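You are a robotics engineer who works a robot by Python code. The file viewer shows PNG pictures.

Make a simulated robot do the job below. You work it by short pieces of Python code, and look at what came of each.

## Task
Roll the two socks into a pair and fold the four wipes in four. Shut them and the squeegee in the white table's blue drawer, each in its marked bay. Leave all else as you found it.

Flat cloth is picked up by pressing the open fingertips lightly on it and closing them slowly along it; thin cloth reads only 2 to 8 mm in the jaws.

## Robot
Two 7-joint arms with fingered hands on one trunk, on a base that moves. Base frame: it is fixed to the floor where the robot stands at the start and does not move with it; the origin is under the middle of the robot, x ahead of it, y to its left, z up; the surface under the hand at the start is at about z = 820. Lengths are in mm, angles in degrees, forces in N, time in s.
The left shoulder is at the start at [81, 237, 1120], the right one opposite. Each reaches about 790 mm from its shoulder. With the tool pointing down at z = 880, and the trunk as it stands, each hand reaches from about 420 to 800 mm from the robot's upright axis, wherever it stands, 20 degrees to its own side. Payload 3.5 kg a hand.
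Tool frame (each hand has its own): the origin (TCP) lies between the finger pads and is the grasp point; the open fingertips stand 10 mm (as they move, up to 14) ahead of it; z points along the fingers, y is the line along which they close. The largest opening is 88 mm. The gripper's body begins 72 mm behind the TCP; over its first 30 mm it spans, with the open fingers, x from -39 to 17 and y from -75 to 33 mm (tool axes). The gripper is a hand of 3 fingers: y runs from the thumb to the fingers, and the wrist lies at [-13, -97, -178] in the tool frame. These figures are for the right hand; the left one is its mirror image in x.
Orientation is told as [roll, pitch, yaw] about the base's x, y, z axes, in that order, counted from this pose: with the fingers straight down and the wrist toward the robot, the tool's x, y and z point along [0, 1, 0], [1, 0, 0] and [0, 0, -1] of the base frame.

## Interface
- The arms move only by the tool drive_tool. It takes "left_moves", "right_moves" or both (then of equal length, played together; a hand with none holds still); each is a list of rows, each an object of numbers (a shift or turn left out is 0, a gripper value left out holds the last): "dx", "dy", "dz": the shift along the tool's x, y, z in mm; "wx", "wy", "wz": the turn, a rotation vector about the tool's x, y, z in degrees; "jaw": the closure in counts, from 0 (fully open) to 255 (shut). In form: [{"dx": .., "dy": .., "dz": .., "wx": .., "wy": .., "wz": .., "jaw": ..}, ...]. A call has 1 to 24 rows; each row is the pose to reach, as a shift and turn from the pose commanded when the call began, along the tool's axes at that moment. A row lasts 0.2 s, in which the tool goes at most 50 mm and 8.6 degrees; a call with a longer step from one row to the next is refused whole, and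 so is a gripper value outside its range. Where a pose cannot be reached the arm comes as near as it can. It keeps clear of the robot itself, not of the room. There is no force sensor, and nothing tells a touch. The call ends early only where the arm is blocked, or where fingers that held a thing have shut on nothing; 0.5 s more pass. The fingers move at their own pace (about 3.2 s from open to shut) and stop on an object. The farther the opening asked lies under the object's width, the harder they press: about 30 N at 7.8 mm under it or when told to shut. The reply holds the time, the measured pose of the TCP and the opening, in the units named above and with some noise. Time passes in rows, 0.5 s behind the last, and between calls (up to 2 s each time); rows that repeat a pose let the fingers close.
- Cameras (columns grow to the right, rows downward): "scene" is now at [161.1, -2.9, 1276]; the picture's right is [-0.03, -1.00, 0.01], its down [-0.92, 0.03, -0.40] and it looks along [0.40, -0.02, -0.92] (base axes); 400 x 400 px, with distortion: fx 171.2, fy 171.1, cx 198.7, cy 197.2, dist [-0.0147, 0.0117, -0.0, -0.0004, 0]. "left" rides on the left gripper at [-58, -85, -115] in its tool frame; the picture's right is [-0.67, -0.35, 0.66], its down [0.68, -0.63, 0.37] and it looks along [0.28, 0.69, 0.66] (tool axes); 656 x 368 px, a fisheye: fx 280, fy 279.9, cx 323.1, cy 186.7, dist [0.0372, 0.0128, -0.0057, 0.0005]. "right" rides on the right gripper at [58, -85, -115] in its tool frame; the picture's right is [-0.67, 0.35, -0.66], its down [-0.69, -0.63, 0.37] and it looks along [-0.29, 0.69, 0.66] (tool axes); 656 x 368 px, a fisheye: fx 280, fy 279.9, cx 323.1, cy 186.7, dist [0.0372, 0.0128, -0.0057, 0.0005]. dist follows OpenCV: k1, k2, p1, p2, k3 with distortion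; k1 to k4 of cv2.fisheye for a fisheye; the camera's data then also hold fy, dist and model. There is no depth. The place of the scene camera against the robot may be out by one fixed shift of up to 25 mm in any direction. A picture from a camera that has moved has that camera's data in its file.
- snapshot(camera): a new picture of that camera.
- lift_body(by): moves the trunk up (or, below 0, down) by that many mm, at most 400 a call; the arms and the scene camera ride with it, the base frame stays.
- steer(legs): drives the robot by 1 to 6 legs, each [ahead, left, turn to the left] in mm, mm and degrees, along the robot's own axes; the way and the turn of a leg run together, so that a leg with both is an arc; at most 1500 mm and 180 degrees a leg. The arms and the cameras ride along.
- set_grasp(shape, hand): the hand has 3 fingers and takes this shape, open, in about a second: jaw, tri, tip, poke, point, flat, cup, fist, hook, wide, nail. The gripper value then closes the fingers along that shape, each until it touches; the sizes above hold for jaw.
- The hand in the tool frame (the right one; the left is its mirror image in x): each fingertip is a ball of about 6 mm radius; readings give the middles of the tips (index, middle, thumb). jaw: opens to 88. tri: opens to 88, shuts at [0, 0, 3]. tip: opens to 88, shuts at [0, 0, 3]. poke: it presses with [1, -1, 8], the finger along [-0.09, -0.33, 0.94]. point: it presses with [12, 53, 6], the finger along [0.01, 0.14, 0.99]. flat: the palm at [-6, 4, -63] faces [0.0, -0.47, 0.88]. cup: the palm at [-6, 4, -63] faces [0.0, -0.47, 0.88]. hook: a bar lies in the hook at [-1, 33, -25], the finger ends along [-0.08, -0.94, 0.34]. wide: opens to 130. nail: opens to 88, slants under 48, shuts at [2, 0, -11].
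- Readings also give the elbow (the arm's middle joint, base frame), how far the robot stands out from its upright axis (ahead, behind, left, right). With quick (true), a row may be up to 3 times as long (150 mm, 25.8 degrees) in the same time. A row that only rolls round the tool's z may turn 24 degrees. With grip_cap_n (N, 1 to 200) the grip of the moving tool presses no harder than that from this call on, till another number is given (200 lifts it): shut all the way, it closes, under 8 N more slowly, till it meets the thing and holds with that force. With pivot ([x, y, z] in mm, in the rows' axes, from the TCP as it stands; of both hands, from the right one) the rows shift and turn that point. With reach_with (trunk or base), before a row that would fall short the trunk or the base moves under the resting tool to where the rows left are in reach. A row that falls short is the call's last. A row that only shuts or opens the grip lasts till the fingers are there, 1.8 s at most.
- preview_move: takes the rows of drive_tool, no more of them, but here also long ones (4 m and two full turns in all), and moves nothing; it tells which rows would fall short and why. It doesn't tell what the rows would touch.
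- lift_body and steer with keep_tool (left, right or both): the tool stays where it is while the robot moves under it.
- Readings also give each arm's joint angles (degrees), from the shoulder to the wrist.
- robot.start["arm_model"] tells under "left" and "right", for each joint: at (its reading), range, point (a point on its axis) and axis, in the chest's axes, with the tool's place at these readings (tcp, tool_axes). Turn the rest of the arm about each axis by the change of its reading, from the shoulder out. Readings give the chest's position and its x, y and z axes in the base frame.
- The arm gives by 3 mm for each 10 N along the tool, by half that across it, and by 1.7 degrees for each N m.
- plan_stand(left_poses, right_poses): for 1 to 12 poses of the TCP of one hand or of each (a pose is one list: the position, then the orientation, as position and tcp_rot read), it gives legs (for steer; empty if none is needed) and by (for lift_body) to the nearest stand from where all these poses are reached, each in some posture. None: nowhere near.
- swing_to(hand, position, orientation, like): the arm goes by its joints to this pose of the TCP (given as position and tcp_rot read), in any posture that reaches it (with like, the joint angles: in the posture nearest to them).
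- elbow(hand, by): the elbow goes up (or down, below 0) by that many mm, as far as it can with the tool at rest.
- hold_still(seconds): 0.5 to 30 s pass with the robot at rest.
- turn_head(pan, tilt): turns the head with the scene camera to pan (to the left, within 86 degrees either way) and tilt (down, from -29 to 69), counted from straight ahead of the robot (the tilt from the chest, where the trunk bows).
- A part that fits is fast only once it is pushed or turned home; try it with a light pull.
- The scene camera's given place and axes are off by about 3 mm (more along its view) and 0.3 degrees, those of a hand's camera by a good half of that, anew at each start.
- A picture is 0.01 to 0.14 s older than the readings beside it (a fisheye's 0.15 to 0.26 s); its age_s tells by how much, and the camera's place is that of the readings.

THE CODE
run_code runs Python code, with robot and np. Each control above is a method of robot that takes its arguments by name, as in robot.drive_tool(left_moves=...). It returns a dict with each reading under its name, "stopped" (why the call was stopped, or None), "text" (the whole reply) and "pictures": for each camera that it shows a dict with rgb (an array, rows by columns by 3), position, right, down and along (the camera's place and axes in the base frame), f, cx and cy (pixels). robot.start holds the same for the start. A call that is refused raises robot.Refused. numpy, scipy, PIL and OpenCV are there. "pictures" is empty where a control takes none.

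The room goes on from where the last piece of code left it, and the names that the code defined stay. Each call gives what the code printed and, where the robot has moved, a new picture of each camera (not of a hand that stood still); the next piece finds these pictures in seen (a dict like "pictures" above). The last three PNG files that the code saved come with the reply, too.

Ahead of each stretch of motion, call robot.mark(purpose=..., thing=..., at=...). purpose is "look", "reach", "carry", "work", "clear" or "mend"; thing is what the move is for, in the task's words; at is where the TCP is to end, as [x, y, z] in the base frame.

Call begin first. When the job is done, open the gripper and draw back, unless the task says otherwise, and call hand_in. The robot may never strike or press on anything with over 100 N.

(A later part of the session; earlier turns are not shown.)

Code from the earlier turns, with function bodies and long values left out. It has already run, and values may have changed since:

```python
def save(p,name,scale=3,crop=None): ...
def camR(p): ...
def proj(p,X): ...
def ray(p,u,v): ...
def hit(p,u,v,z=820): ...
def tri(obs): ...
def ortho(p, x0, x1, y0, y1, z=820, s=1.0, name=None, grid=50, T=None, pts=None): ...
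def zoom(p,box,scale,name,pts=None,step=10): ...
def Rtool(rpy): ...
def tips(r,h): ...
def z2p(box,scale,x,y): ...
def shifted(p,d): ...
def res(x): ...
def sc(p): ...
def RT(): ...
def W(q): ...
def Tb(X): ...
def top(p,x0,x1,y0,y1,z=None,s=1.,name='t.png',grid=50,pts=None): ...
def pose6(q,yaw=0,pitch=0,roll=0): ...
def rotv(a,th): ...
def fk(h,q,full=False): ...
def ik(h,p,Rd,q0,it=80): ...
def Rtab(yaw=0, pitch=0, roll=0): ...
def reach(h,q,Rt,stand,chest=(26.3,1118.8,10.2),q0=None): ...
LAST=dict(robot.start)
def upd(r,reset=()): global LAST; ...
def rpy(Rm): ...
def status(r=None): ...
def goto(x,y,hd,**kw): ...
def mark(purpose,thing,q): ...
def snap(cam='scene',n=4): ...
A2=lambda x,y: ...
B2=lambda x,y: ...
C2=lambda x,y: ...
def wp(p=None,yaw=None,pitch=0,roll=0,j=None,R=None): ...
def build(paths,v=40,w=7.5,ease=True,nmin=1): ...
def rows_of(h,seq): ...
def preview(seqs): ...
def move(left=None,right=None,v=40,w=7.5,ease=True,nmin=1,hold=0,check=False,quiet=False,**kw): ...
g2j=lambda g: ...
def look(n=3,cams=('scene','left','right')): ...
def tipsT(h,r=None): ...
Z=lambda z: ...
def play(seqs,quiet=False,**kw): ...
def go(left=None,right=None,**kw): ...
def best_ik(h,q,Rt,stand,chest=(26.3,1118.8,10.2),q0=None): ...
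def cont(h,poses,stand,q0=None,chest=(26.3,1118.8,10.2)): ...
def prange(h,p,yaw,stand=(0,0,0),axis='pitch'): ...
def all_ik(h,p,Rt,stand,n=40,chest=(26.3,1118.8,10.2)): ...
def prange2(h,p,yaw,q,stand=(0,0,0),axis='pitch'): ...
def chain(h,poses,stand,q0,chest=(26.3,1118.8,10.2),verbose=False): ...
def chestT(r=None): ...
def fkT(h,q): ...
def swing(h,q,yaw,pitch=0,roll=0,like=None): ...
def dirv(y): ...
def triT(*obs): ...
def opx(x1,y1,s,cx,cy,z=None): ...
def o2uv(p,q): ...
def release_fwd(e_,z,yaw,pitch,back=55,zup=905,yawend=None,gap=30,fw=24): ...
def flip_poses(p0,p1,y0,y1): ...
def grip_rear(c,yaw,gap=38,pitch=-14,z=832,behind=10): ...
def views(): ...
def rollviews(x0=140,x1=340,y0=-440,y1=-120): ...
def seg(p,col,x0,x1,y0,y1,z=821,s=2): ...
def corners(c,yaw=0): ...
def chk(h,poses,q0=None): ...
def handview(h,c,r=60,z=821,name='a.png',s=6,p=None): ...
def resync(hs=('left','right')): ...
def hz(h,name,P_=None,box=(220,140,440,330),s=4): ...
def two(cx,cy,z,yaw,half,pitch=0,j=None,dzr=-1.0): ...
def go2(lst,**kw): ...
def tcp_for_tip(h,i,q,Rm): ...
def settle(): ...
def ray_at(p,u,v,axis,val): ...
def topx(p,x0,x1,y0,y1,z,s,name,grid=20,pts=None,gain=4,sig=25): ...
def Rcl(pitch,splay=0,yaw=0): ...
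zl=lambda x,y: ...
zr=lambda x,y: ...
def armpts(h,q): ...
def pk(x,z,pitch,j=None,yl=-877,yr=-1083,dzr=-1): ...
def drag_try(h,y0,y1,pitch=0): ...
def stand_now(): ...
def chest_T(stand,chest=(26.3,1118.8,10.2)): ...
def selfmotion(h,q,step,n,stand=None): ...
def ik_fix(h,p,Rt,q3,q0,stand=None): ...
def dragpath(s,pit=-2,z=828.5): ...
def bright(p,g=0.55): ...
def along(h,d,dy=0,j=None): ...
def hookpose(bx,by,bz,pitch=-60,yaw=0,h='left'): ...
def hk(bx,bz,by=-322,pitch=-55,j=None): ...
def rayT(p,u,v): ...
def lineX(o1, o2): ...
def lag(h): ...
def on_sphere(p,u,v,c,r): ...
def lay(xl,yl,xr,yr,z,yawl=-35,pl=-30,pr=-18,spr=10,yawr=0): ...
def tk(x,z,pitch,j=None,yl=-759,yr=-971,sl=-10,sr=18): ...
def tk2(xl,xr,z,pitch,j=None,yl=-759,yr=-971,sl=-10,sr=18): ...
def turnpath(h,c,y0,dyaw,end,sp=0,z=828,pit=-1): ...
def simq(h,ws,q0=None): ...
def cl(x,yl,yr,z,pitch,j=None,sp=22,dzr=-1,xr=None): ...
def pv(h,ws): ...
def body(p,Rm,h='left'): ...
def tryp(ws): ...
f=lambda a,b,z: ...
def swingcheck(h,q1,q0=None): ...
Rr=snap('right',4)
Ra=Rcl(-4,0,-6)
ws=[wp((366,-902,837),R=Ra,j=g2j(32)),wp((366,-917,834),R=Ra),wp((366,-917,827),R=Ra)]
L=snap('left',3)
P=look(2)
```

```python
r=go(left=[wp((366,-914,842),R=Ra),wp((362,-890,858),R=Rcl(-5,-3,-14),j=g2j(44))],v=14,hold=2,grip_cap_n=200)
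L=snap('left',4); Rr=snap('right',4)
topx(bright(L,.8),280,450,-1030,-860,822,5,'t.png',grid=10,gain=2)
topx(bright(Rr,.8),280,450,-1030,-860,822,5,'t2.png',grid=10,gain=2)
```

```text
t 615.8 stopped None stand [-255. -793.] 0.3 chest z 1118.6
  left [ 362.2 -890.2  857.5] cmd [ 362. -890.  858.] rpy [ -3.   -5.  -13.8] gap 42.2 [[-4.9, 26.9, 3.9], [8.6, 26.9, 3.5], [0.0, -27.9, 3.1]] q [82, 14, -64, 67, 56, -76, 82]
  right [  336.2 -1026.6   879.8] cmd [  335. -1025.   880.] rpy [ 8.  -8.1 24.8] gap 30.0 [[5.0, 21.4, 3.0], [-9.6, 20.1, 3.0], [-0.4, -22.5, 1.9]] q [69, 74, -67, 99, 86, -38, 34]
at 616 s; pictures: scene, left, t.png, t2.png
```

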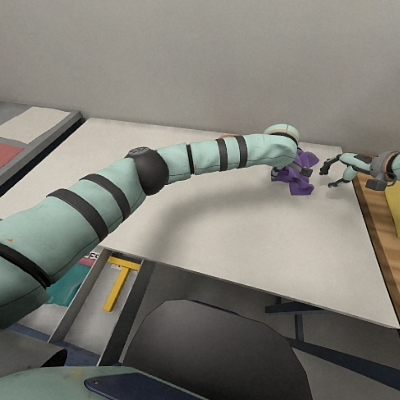

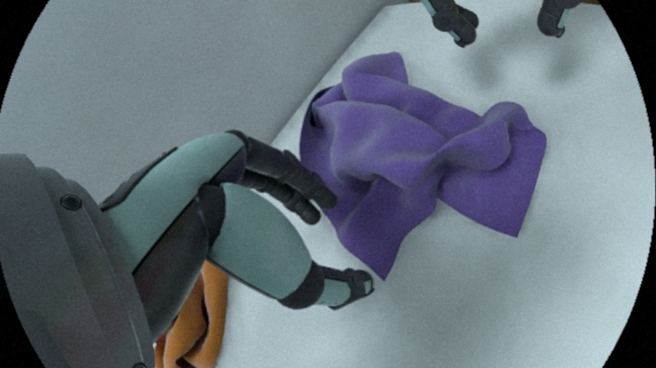

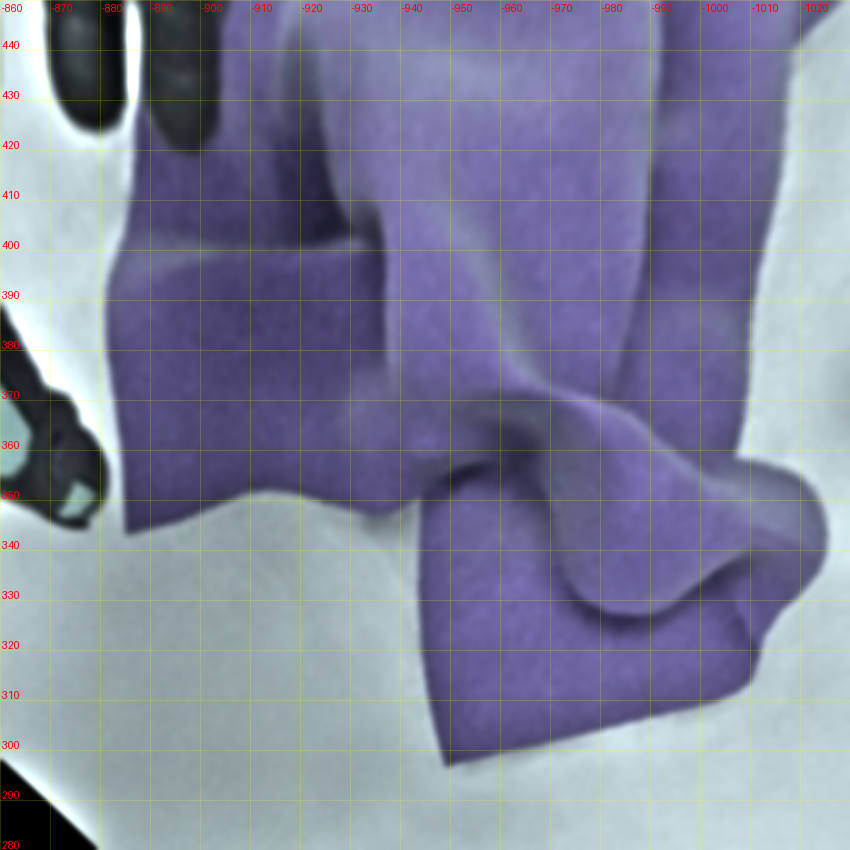

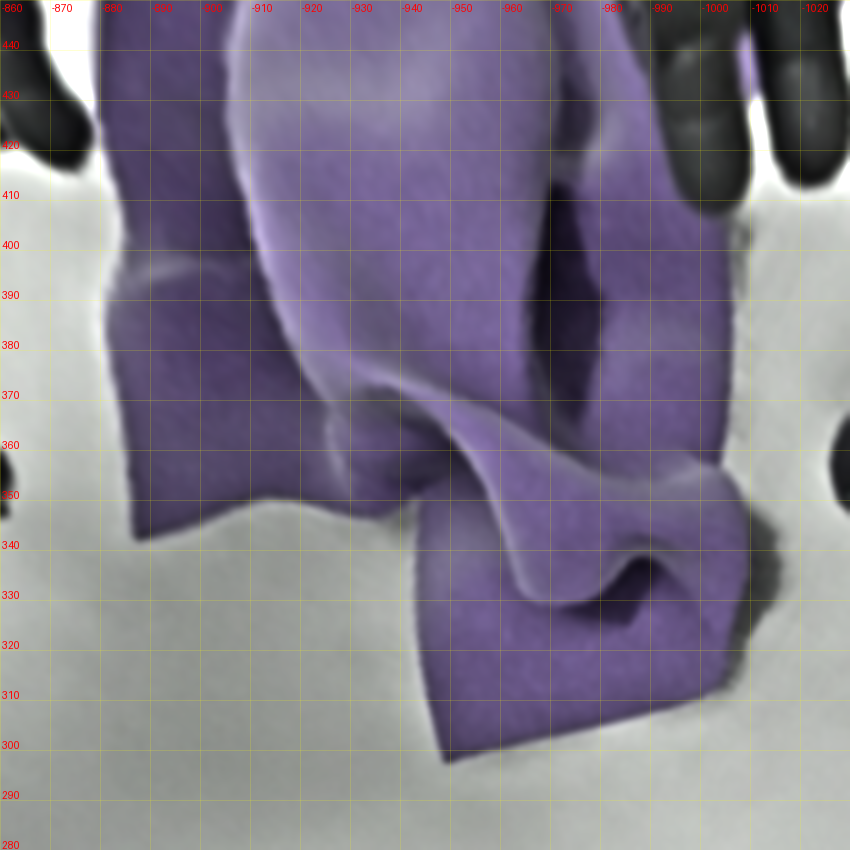

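```python
Ra=Rcl(-4,0,-3)
ws=[wp((382,-899,842),R=Ra,j=g2j(44)),wp((386,-901,827),R=Ra)]
print(pv('left',ws))
r=go(left=ws,v=11)
print(tipsT('left'),lag('left'))
r=go(left=[wp((386,-901,827),R=Ra,j=255)],hold=2,grip_cap_n=13)
P=look(2); zoom(bright(P['left'],.7),(280,140,480,330),5,'l.png',step=0); save(P['right'],'r.png',1.6)
```

```text
every row is in reach
t 617.3 stopped None stand [-255. -793.] 0.3 chest z 1118.9
  left [ 385.5 -901.2  832. ] cmd [ 386. -901.  827.] rpy [-0.  -3.5 -2.9] gap 43.4 [[-4.9, 26.9, 3.9], [8.6, 26.9, 3.5], [0.4, -28.6, 1.7]] q [86, 1, -64, 44, 54, -75, 86]
  right [  334.8 -1026.2   880.3] cmd [  335. -1025.   880.] rpy [ 8.  -8.1 24.8] gap 30.0 [[5.0, 21.4, 3.0], [-9.6, 20.1, 3.0], [-0.4, -22.5, 1.9]] q [69, 74, -67, 99, 86, -38, 34]
[[ 412.35452718 -907.49623776  829.74948   ]
 [ 413.01314373 -894.01229099  830.14873392]
 [ 357.16299677 -899.39355933  828.55718261]] [-0.5 -0.2  5. ]
t 620.6 stopped None stand [-255. -793.] 0.3 chest z 1118.7
  left [ 387.  -901.3  829.6] cmd [ 386. -901.  827.] rpy [-0.  -4.2 -2.9] gap 8.2 [[-4.6, 8.8, 2.6], [9.8, 8.0, 1.4], [-0.2, -2.3, -0.8]] q [86, 1, -65, 44, 53, -75, 86]
  right [  335.5 -1026.3   880.2] cmd [  335. -1025.   880.] rpy [ 8.  -8.1 24.8] gap 30.0 [[5.0, 21.4, 3.0], [-9.6, 20.1, 3.0], [-0.4, -22.5, 1.9]] q [69, 74, -67, 99, 86, -38, 34]
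at 621 s; pictures: scene, left, l.png, r.png
```

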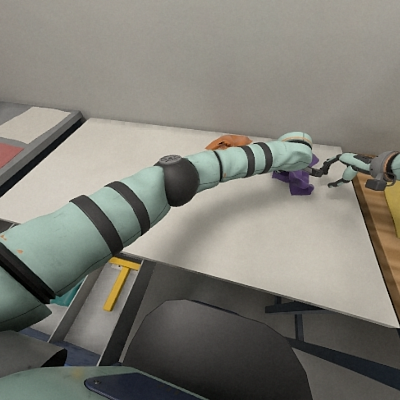

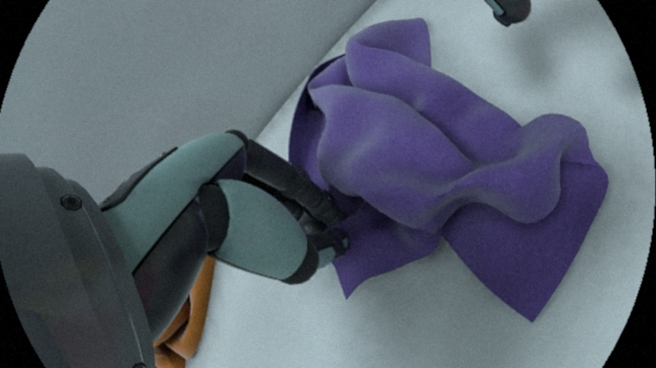

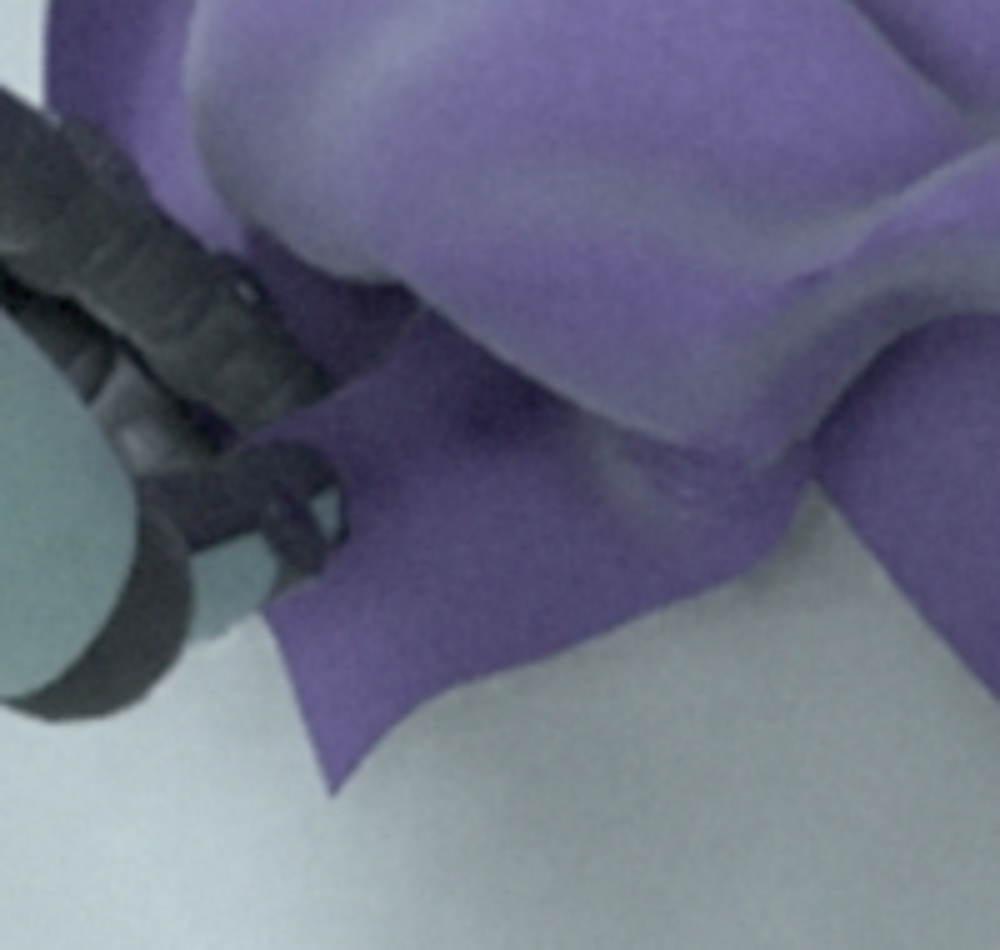

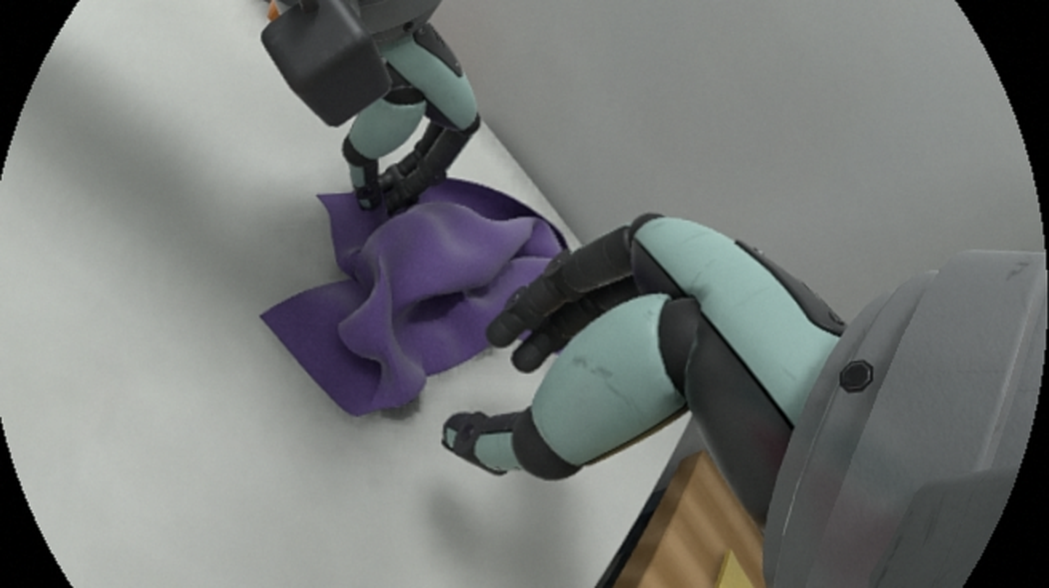

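```python
mark('work','purple wipe',(412,-858,868))
ws=[wp((392,-895,850),R=Rcl(-8,0,-8)),wp((412,-858,868),R=Rcl(-14,-10,-22))]
Rw=[wp((332,-1015,876),R=Rcl(-7,5,20),j=g2j(38)),wp((326,-990,868),R=Rcl(-5,0,15),j=g2j(42))]
r=go(left=ws,right=Rw,v=14)
L=snap('left',4); Rr=snap('right',4)
topx(bright(L,.8),270,440,-1030,-860,822,5,'t.png',grid=10,gain=2)
topx(bright(Rr,.8),270,440,-1030,-860,822,5,'t2.png',grid=10,gain=2)
```

```text
t 622.8 stopped None stand [-255. -793.] 0.3 chest z 1118.4
  left [ 412.8 -857.6  867.8] cmd [ 412. -858.  868.] rpy [-10.1 -14.2 -21.9] gap 5.0 [[-6.0, 8.2, 2.8], [9.1, 7.1, 1.1], [-0.9, -1.6, 0.2]] q [80, 22, -64, 65, 55, -49, 63]
  right [ 326.4 -991.7  867.5] cmd [ 326. -990.  868.] rpy [ 0.1 -5.1 15.1] gap 40.6 [[5.2, 26.3, 2.5], [-9.5, 26.7, 3.4], [-0.3, -27.6, 1.6]] q [71, 67, -68, 107, 64, -60, 71]
at 623 s; pictures: scene, right, left, t.png, t2.png
```

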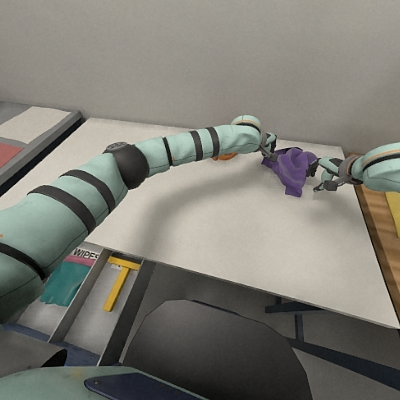

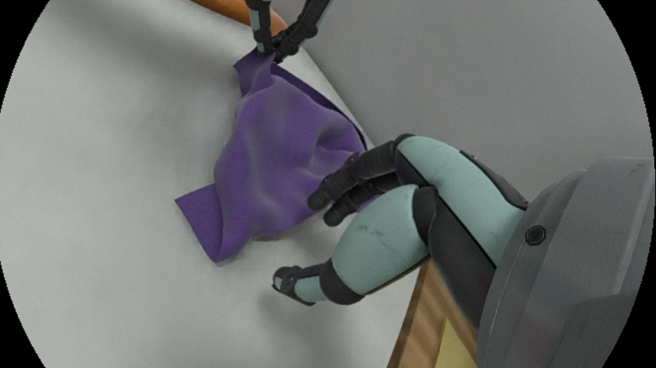

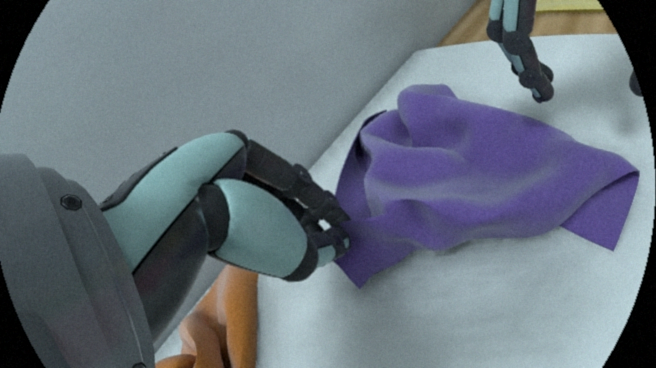

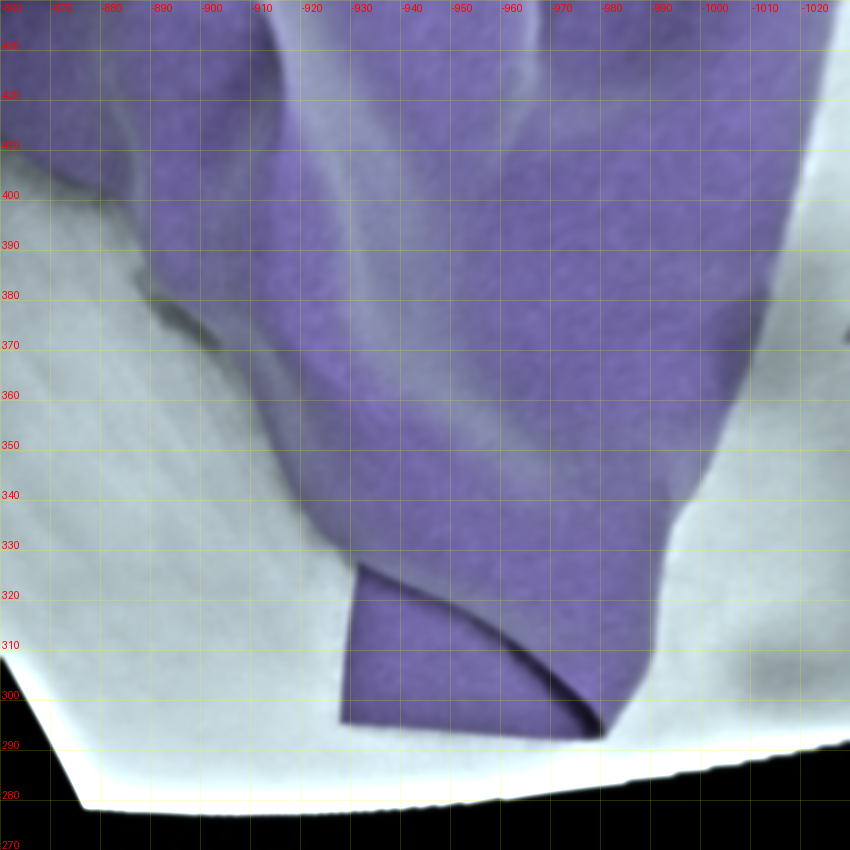

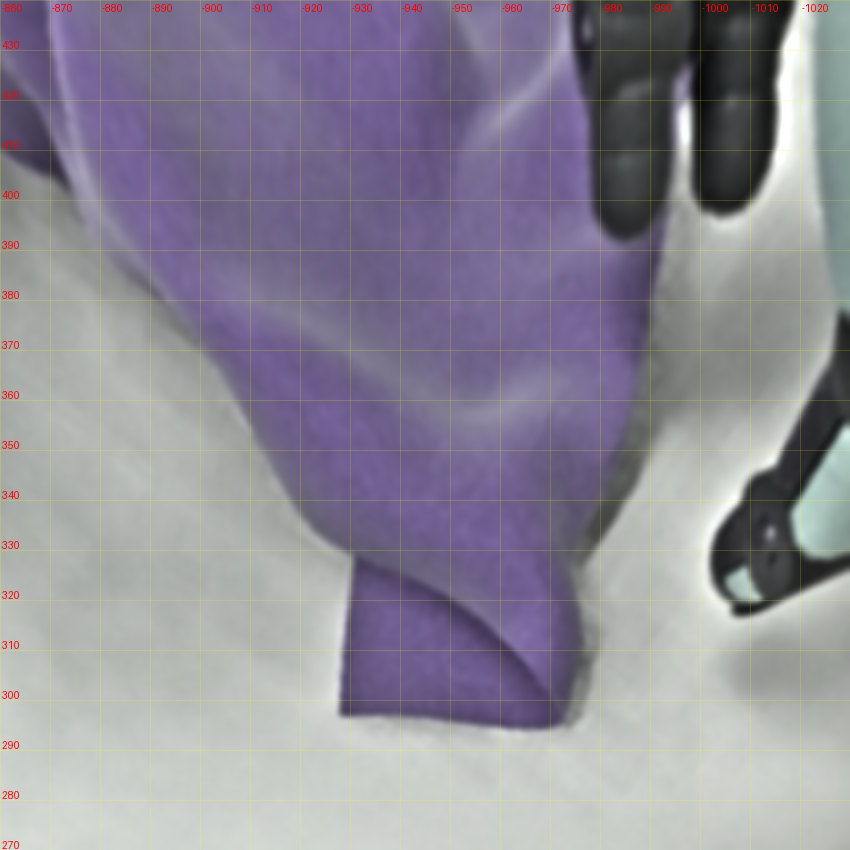

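```python
mark('reach','purple wipe',(328,-963,826))
Rr_=Rcl(-4,0,8)
ws=[wp((327,-968,850),R=Rr_,j=g2j(38)),wp((328,-963,826),R=Rr_)]
print(pv('right',ws))
r=go(right=ws,v=13)
print(tipsT('right'),lag('right'))
r=go(right=[wp((328,-963,825.5),R=Rr_,j=255)],hold=2,grip_cap_n=13)
P=look(2); save(bright(P['left'],.8),'l.png',1.6); save(bright(P['right'],.8),'r.png',1.6)
```

```text
every row is in reach
t 624.8 stopped None stand [-255. -793.] 0.3 chest z 1118.6
  left [ 411.9 -857.2  868. ] cmd [ 412. -858.  868.] rpy [-10.2 -14.2 -21.9] gap 5.0 [[-6.0, 8.2, 2.8], [9.1, 7.1, 1.1], [-0.9, -1.6, 0.2]] q [80, 22, -64, 65, 55, -48, 63]
  right [ 328.  -963.3  830.6] cmd [ 328. -963.  826.] rpy [ 0.1 -4.   8.2] gap 39.6 [[5.2, 26.3, 2.5], [-10.5, 25.0, 3.3], [-1.1, -25.9, 1.8]] q [69, 58, -69, 103, 58, -68, 85]
[[ 353.44330012 -954.41420551  829.94974253]
 [ 354.45592354 -970.12902058  829.03367418]
 [ 302.75400153 -968.08494474  826.99577959]] [ 0.  -0.3  4.6]
t 628.5 stopped None stand [-255. -793.] 0.3 chest z 1118.5
  left [ 412.3 -857.2  868.4] cmd [ 412. -858.  868.] rpy [-10.2 -14.2 -21.9] gap 5.0 [[-6.0, 8.2, 2.8], [9.1, 7.1, 1.1], [-0.9, -1.6, 0.2]] q [80, 22, -64, 65, 55, -49, 63]
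  right [ 328.8 -963.4  827.8] cmd [ 328.  -963.   825.5] rpy [ 0.1 -4.4  8.1] gap 9.1 [[5.3, 8.5, 1.3], [-8.8, 8.3, 1.4], [1.5, -2.9, -0.3]] q [69, 58, -69, 103, 56, -68, 85]
at 628 s; pictures: scene, right, l.png, r.png
```

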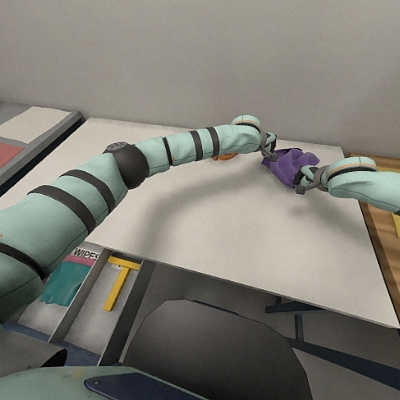

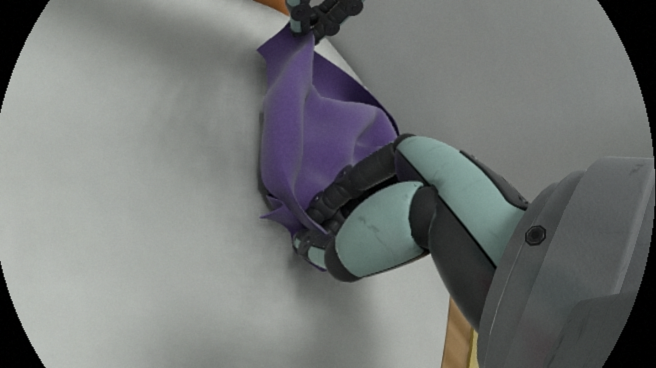

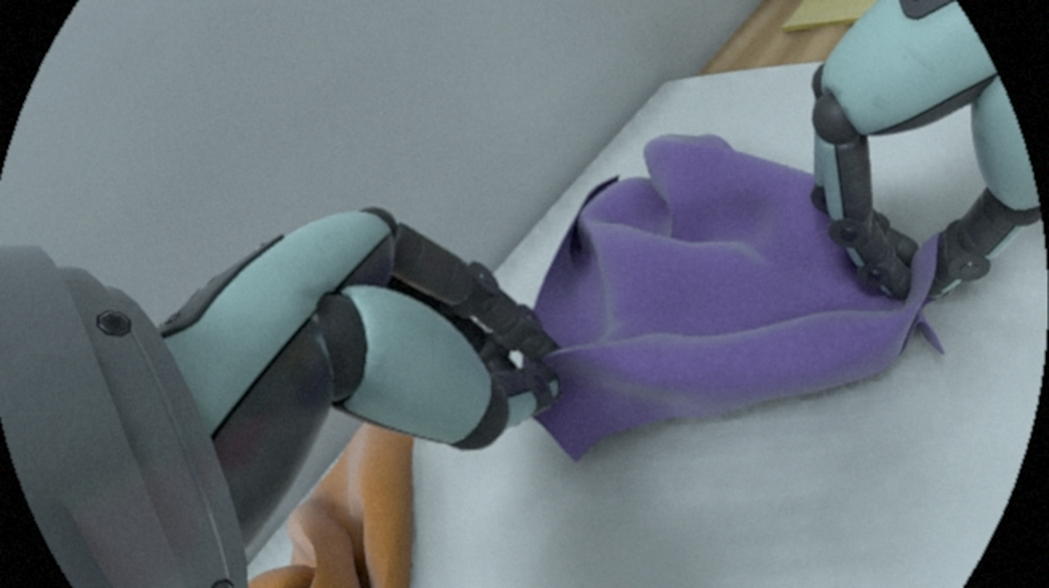

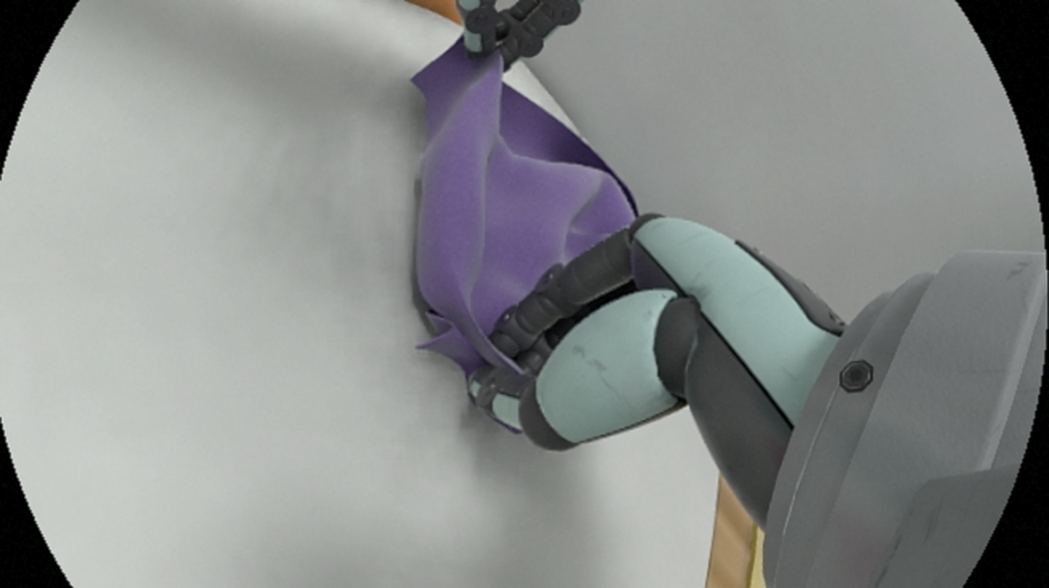

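```python
mark('work','purple wipe',(330,-830,1100))
a=tk2(370,330,930,-14,yl=-820,yr=-965,sl=-10,sr=8)
b=tk2(325,325,1105,-22,yl=-752,yr=-917,sl=-10,sr=18)
r=go(left=[a[0],b[0]],right=[a[1],b[1]],v=34)
P=look(2); save(bright(P['left'],.8),'l.png',1.6); save(bright(P['right'],.8),'r.png',1.6); zoom(P['scene'],(150,20,330,220),5,'s.png',step=0)
```

```text
t 631.0 stopped None stand [-255. -793.] 0.3 chest z 1117.2
  left [ 324.4 -752.5 1104.6] cmd [ 325. -752. 1105.] rpy [-10.  -22.   -0.1] gap 5.0 [[-5.7, 8.9, 4.3], [9.1, 7.1, 1.1], [-1.8, -2.7, -0.2]] q [89, 44, -48, 110, 73, -108, 109]
  right [ 325.  -915.4 1104.6] cmd [ 325. -917. 1104.] rpy [ 18.2 -21.9   0. ] gap 7.2 [[4.9, 9.3, 2.9], [-9.1, 7.5, 1.6], [1.5, -2.9, -0.3]] q [88, 69, -54, 118, 73, -77, 101]
at 633 s; pictures: scene, right, left, l.png, r.png, s.png
```

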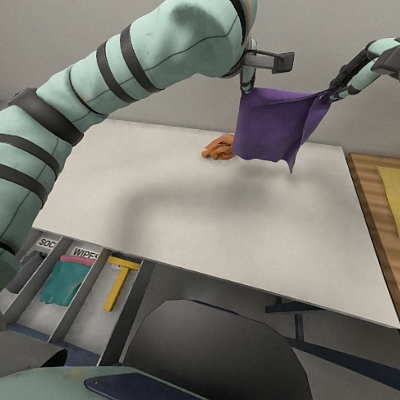

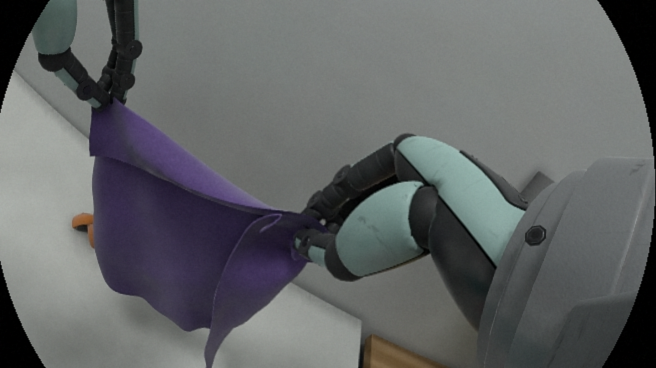

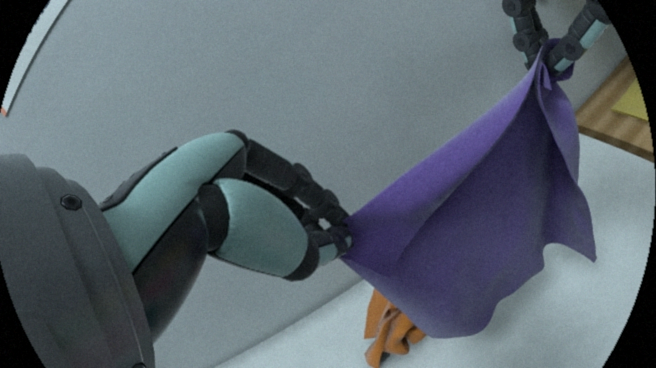

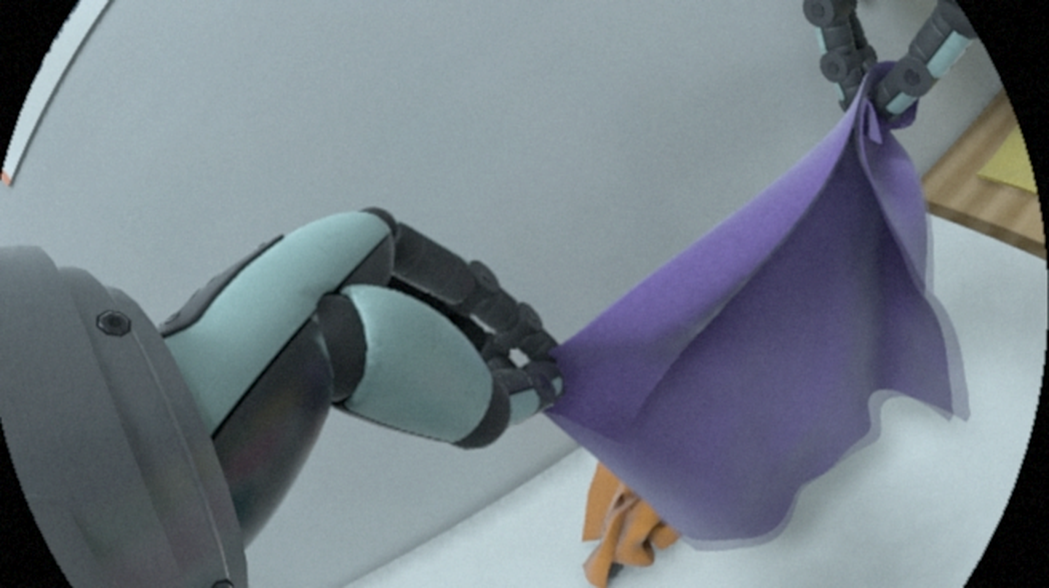

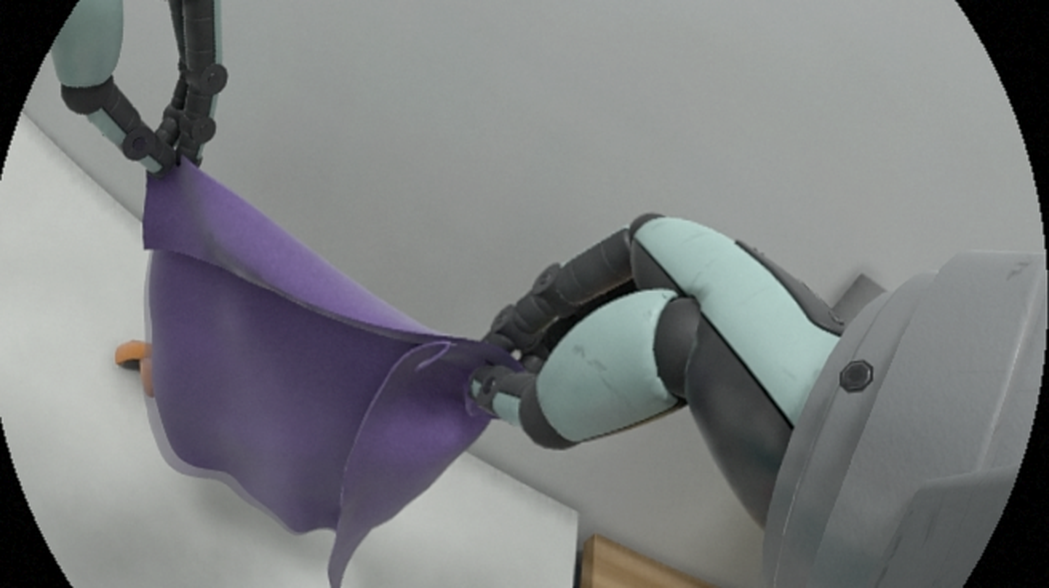

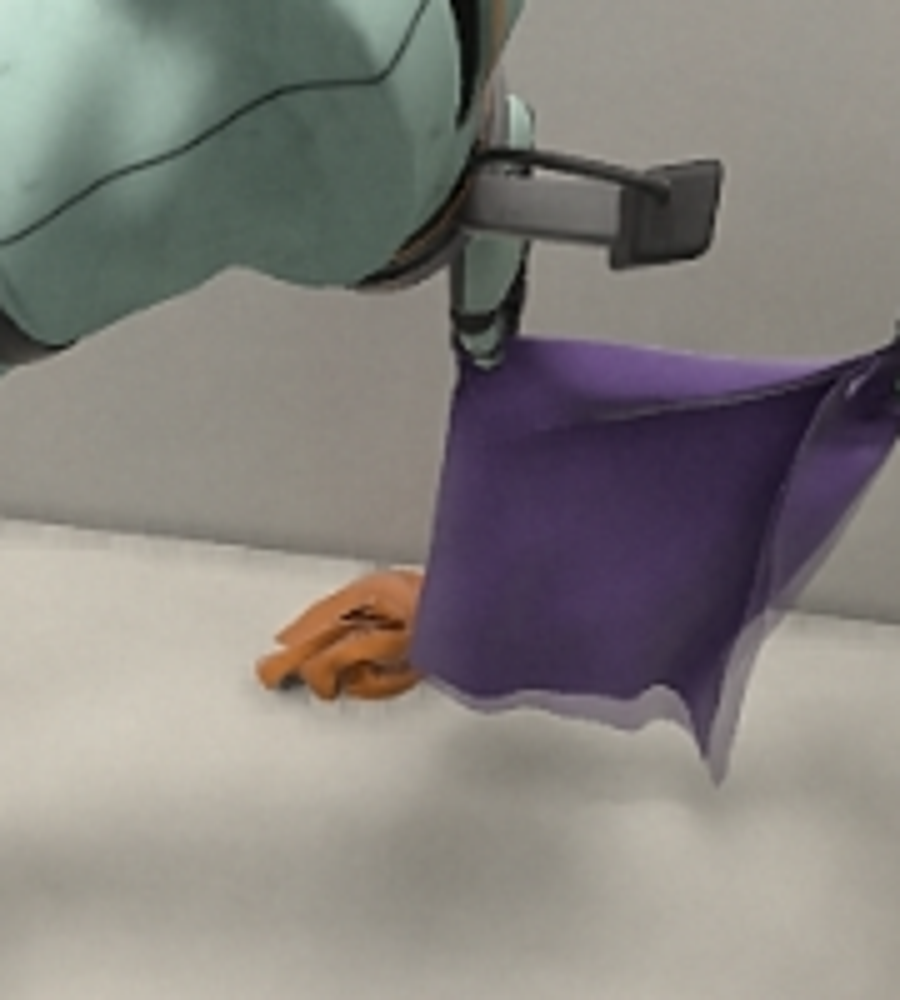

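```python
mark('carry','purple wipe',(30,-905,1105))
r=goto(-550,-865,0); print(r['stopped'])
r=robot.turn_head(pan=-3,tilt=45); upd(r,('left','right')); settle(); status()
P=look(1); save(bright(P['left'],.8),'l.png',1.6); save(bright(P['right'],.8),'r.png',1.6); zoom(bright(P['scene'],.8),(120,40,300,240),5,'s.png',step=10)
```

```text
None
t 638.3 stopped None stand [-554. -868.] 0.2 chest z 1117.2
  left [  24.2 -828.3 1105.5] cmd [  24.2 -828.3 1105.5] rpy [ -9.9 -22.   -0.4] gap 5.0 [[-5.7, 8.9, 4.3], [9.1, 7.1, 1.1], [-1.8, -2.7, -0.2]] q [89, 44, -48, 110, 73, -108, 110]
  right [  23.6 -989.3 1106.2] cmd [  23.6 -989.3 1106.2] rpy [ 18.5 -22.   -0.4] gap 7.2 [[5.2, 8.1, 2.9], [-9.1, 7.5, 1.6], [1.5, -2.9, -0.3]] q [88, 69, -54, 118, 73, -77, 102]
at 639 s; pictures: scene, right, left, l.png, r.png, s.png
```

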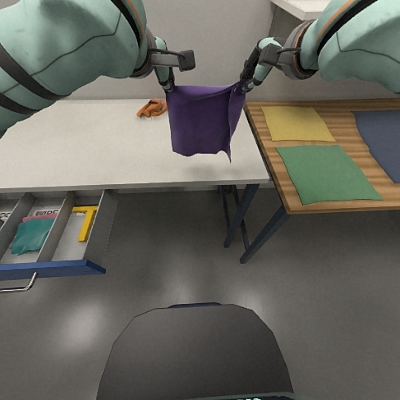

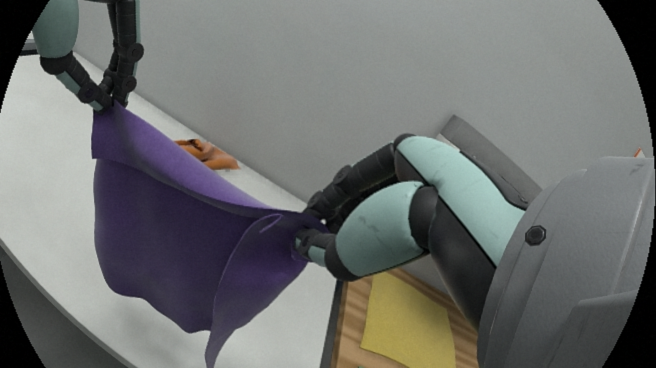

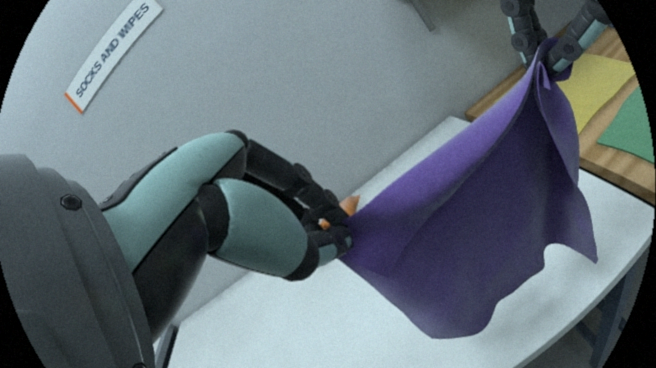

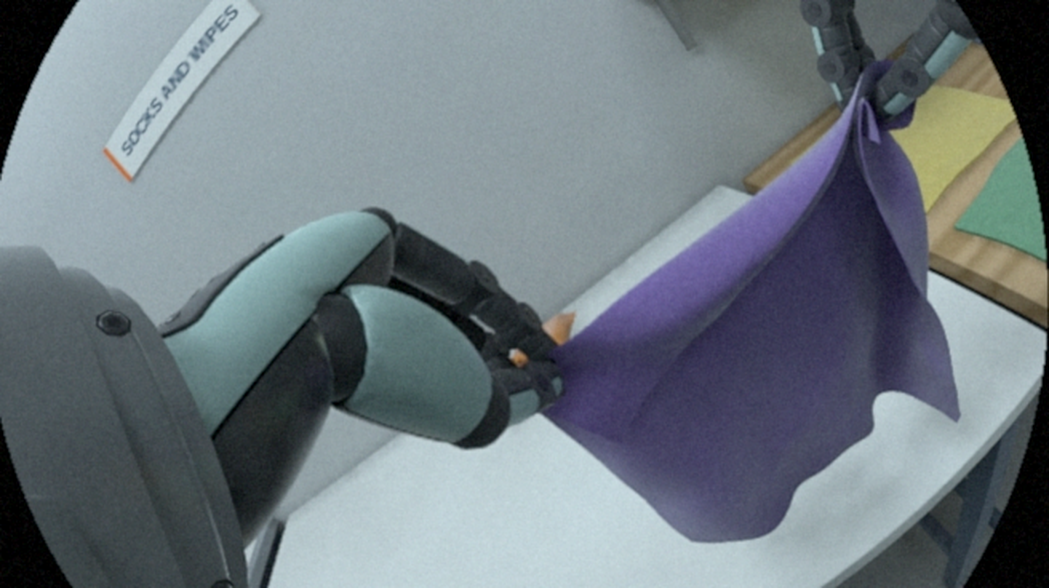

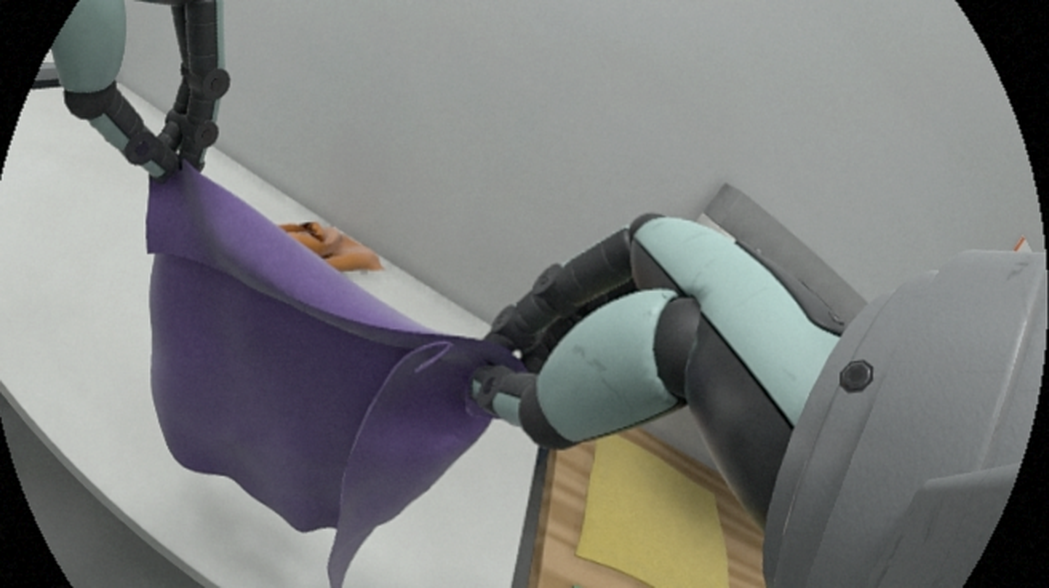

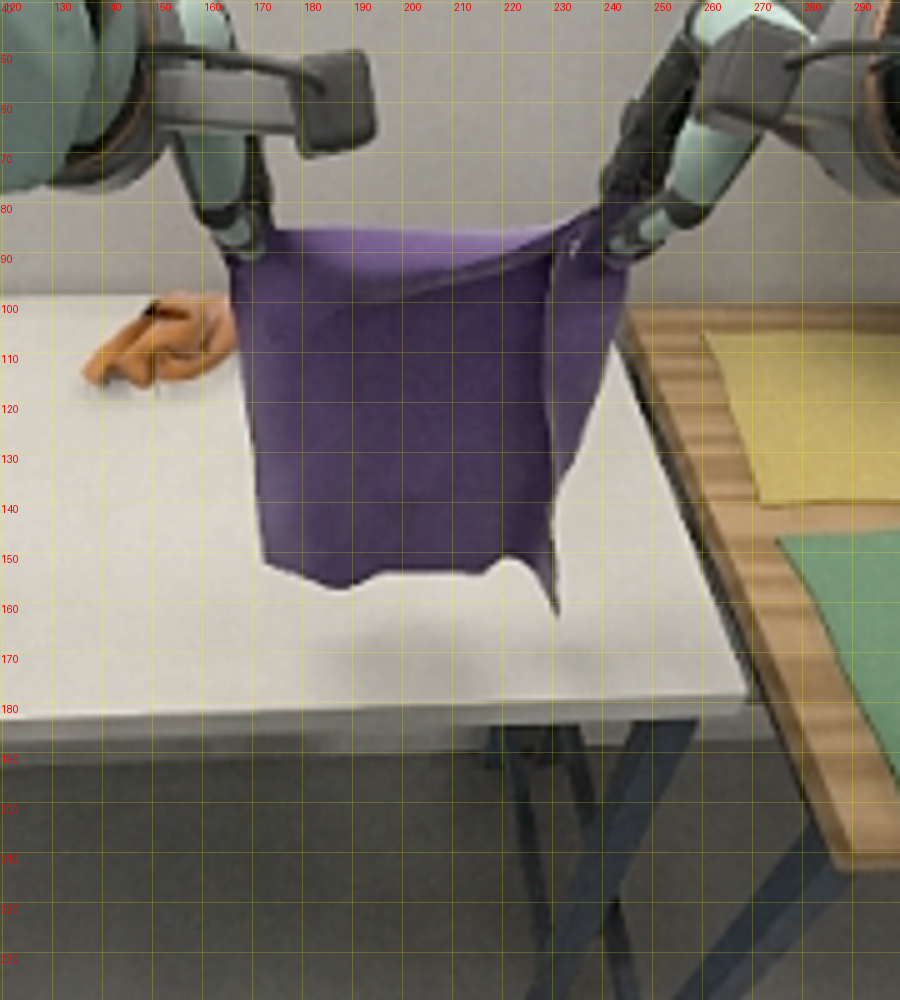

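```python
S=snap('scene',4); L=snap('left',3); Rr=snap('right',3)
print('D',triT((S,172.3,152),(L,432,337.5)))
print('m1',triT((S,187,157),(L,482,332)))
print('m2',triT((S,215,154.5),(L,545,266)))
print('m3',triT((S,221,150.8),(L,553,244)))
print('C',triT((S,231,162.8),(L,599,262)))
print(triT((S,172.3,152),(Rr,113,291)))
```

```text
D (array([  55.5, -812.5,  904.7]), [[0.0, -0.0], [-0.1, 0.1]])
m1 (array([  25.6, -859.5,  909. ]), [[0.2, -0.0], [-0.5, 0.5]])
m2 (array([  40.9, -950. ,  903.6]), [[0.9, -0.4], [-1.4, 2.6]])
m3 (array([  48.4, -969.8,  912.4]), [[1.1, -0.7], [-1.6, 3.6]])
C (array([   2.4, -993.2,  902.3]), [[0.3, -0.2], [-0.4, 1.1]])
(array([  44.8, -832.3,  898. ]), [[6.4, 3.7], [-8.7, -18.6]])
at 639 s; pictures: none, as the robot has not moved
```

```python
mark('work','purple wipe',(150,-900,870))
kw=dict(yl=-815,yr=-980)
seq=[tk(-38,1060,-22,**kw),tk(-44,988,-22,**kw),tk(2,984,-22,**kw),tk(52,972,-22,**kw),tk(102,940,-20,**kw),tk(140,892,-18,**kw)]
r=go(left=[s[0] for s in seq],right=[s[1] for s in seq],v=24)
print(armpts('left',LAST['left_joint angles'])[3:6].tolist())
P=look(2); save(bright(P['left'],.8),'l.png',1.6); save(bright(P['right'],.8),'r.png',1.6); zoom(bright(P['scene'],.8),(140,90,280,220),7,'s.png',step=10)
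```

```text
t 642.9 stopped None stand [-554. -868.] 0.2 chest z 1117.4
  left [ 139.9 -816.9  892.7] cmd [ 140. -815.  892.] rpy [-10.  -17.9   0. ] gap 5.0 [[-5.7, 8.9, 4.3], [9.1, 7.1, 1.1], [-1.8, -2.7, -0.2]] q [76, 35, -62, 79, 44, -66, 92]
  right [ 140.4 -979.4  891.6] cmd [ 140. -980.  891.] rpy [ 18.1 -17.9   0.2] gap 7.2 [[5.7, 8.4, 2.5], [-9.1, 7.5, 1.6], [1.5, -2.9, -0.3]] q [75, 48, -67, 83, 46, -46, 89]
[[-189.0, -549.0, 1037.0], [-115.0, -611.0, 1029.0], [-9.0, -774.0, 1030.0]]
at 643 s; pictures: scene, right, left, l.png, r.png, s.png
```

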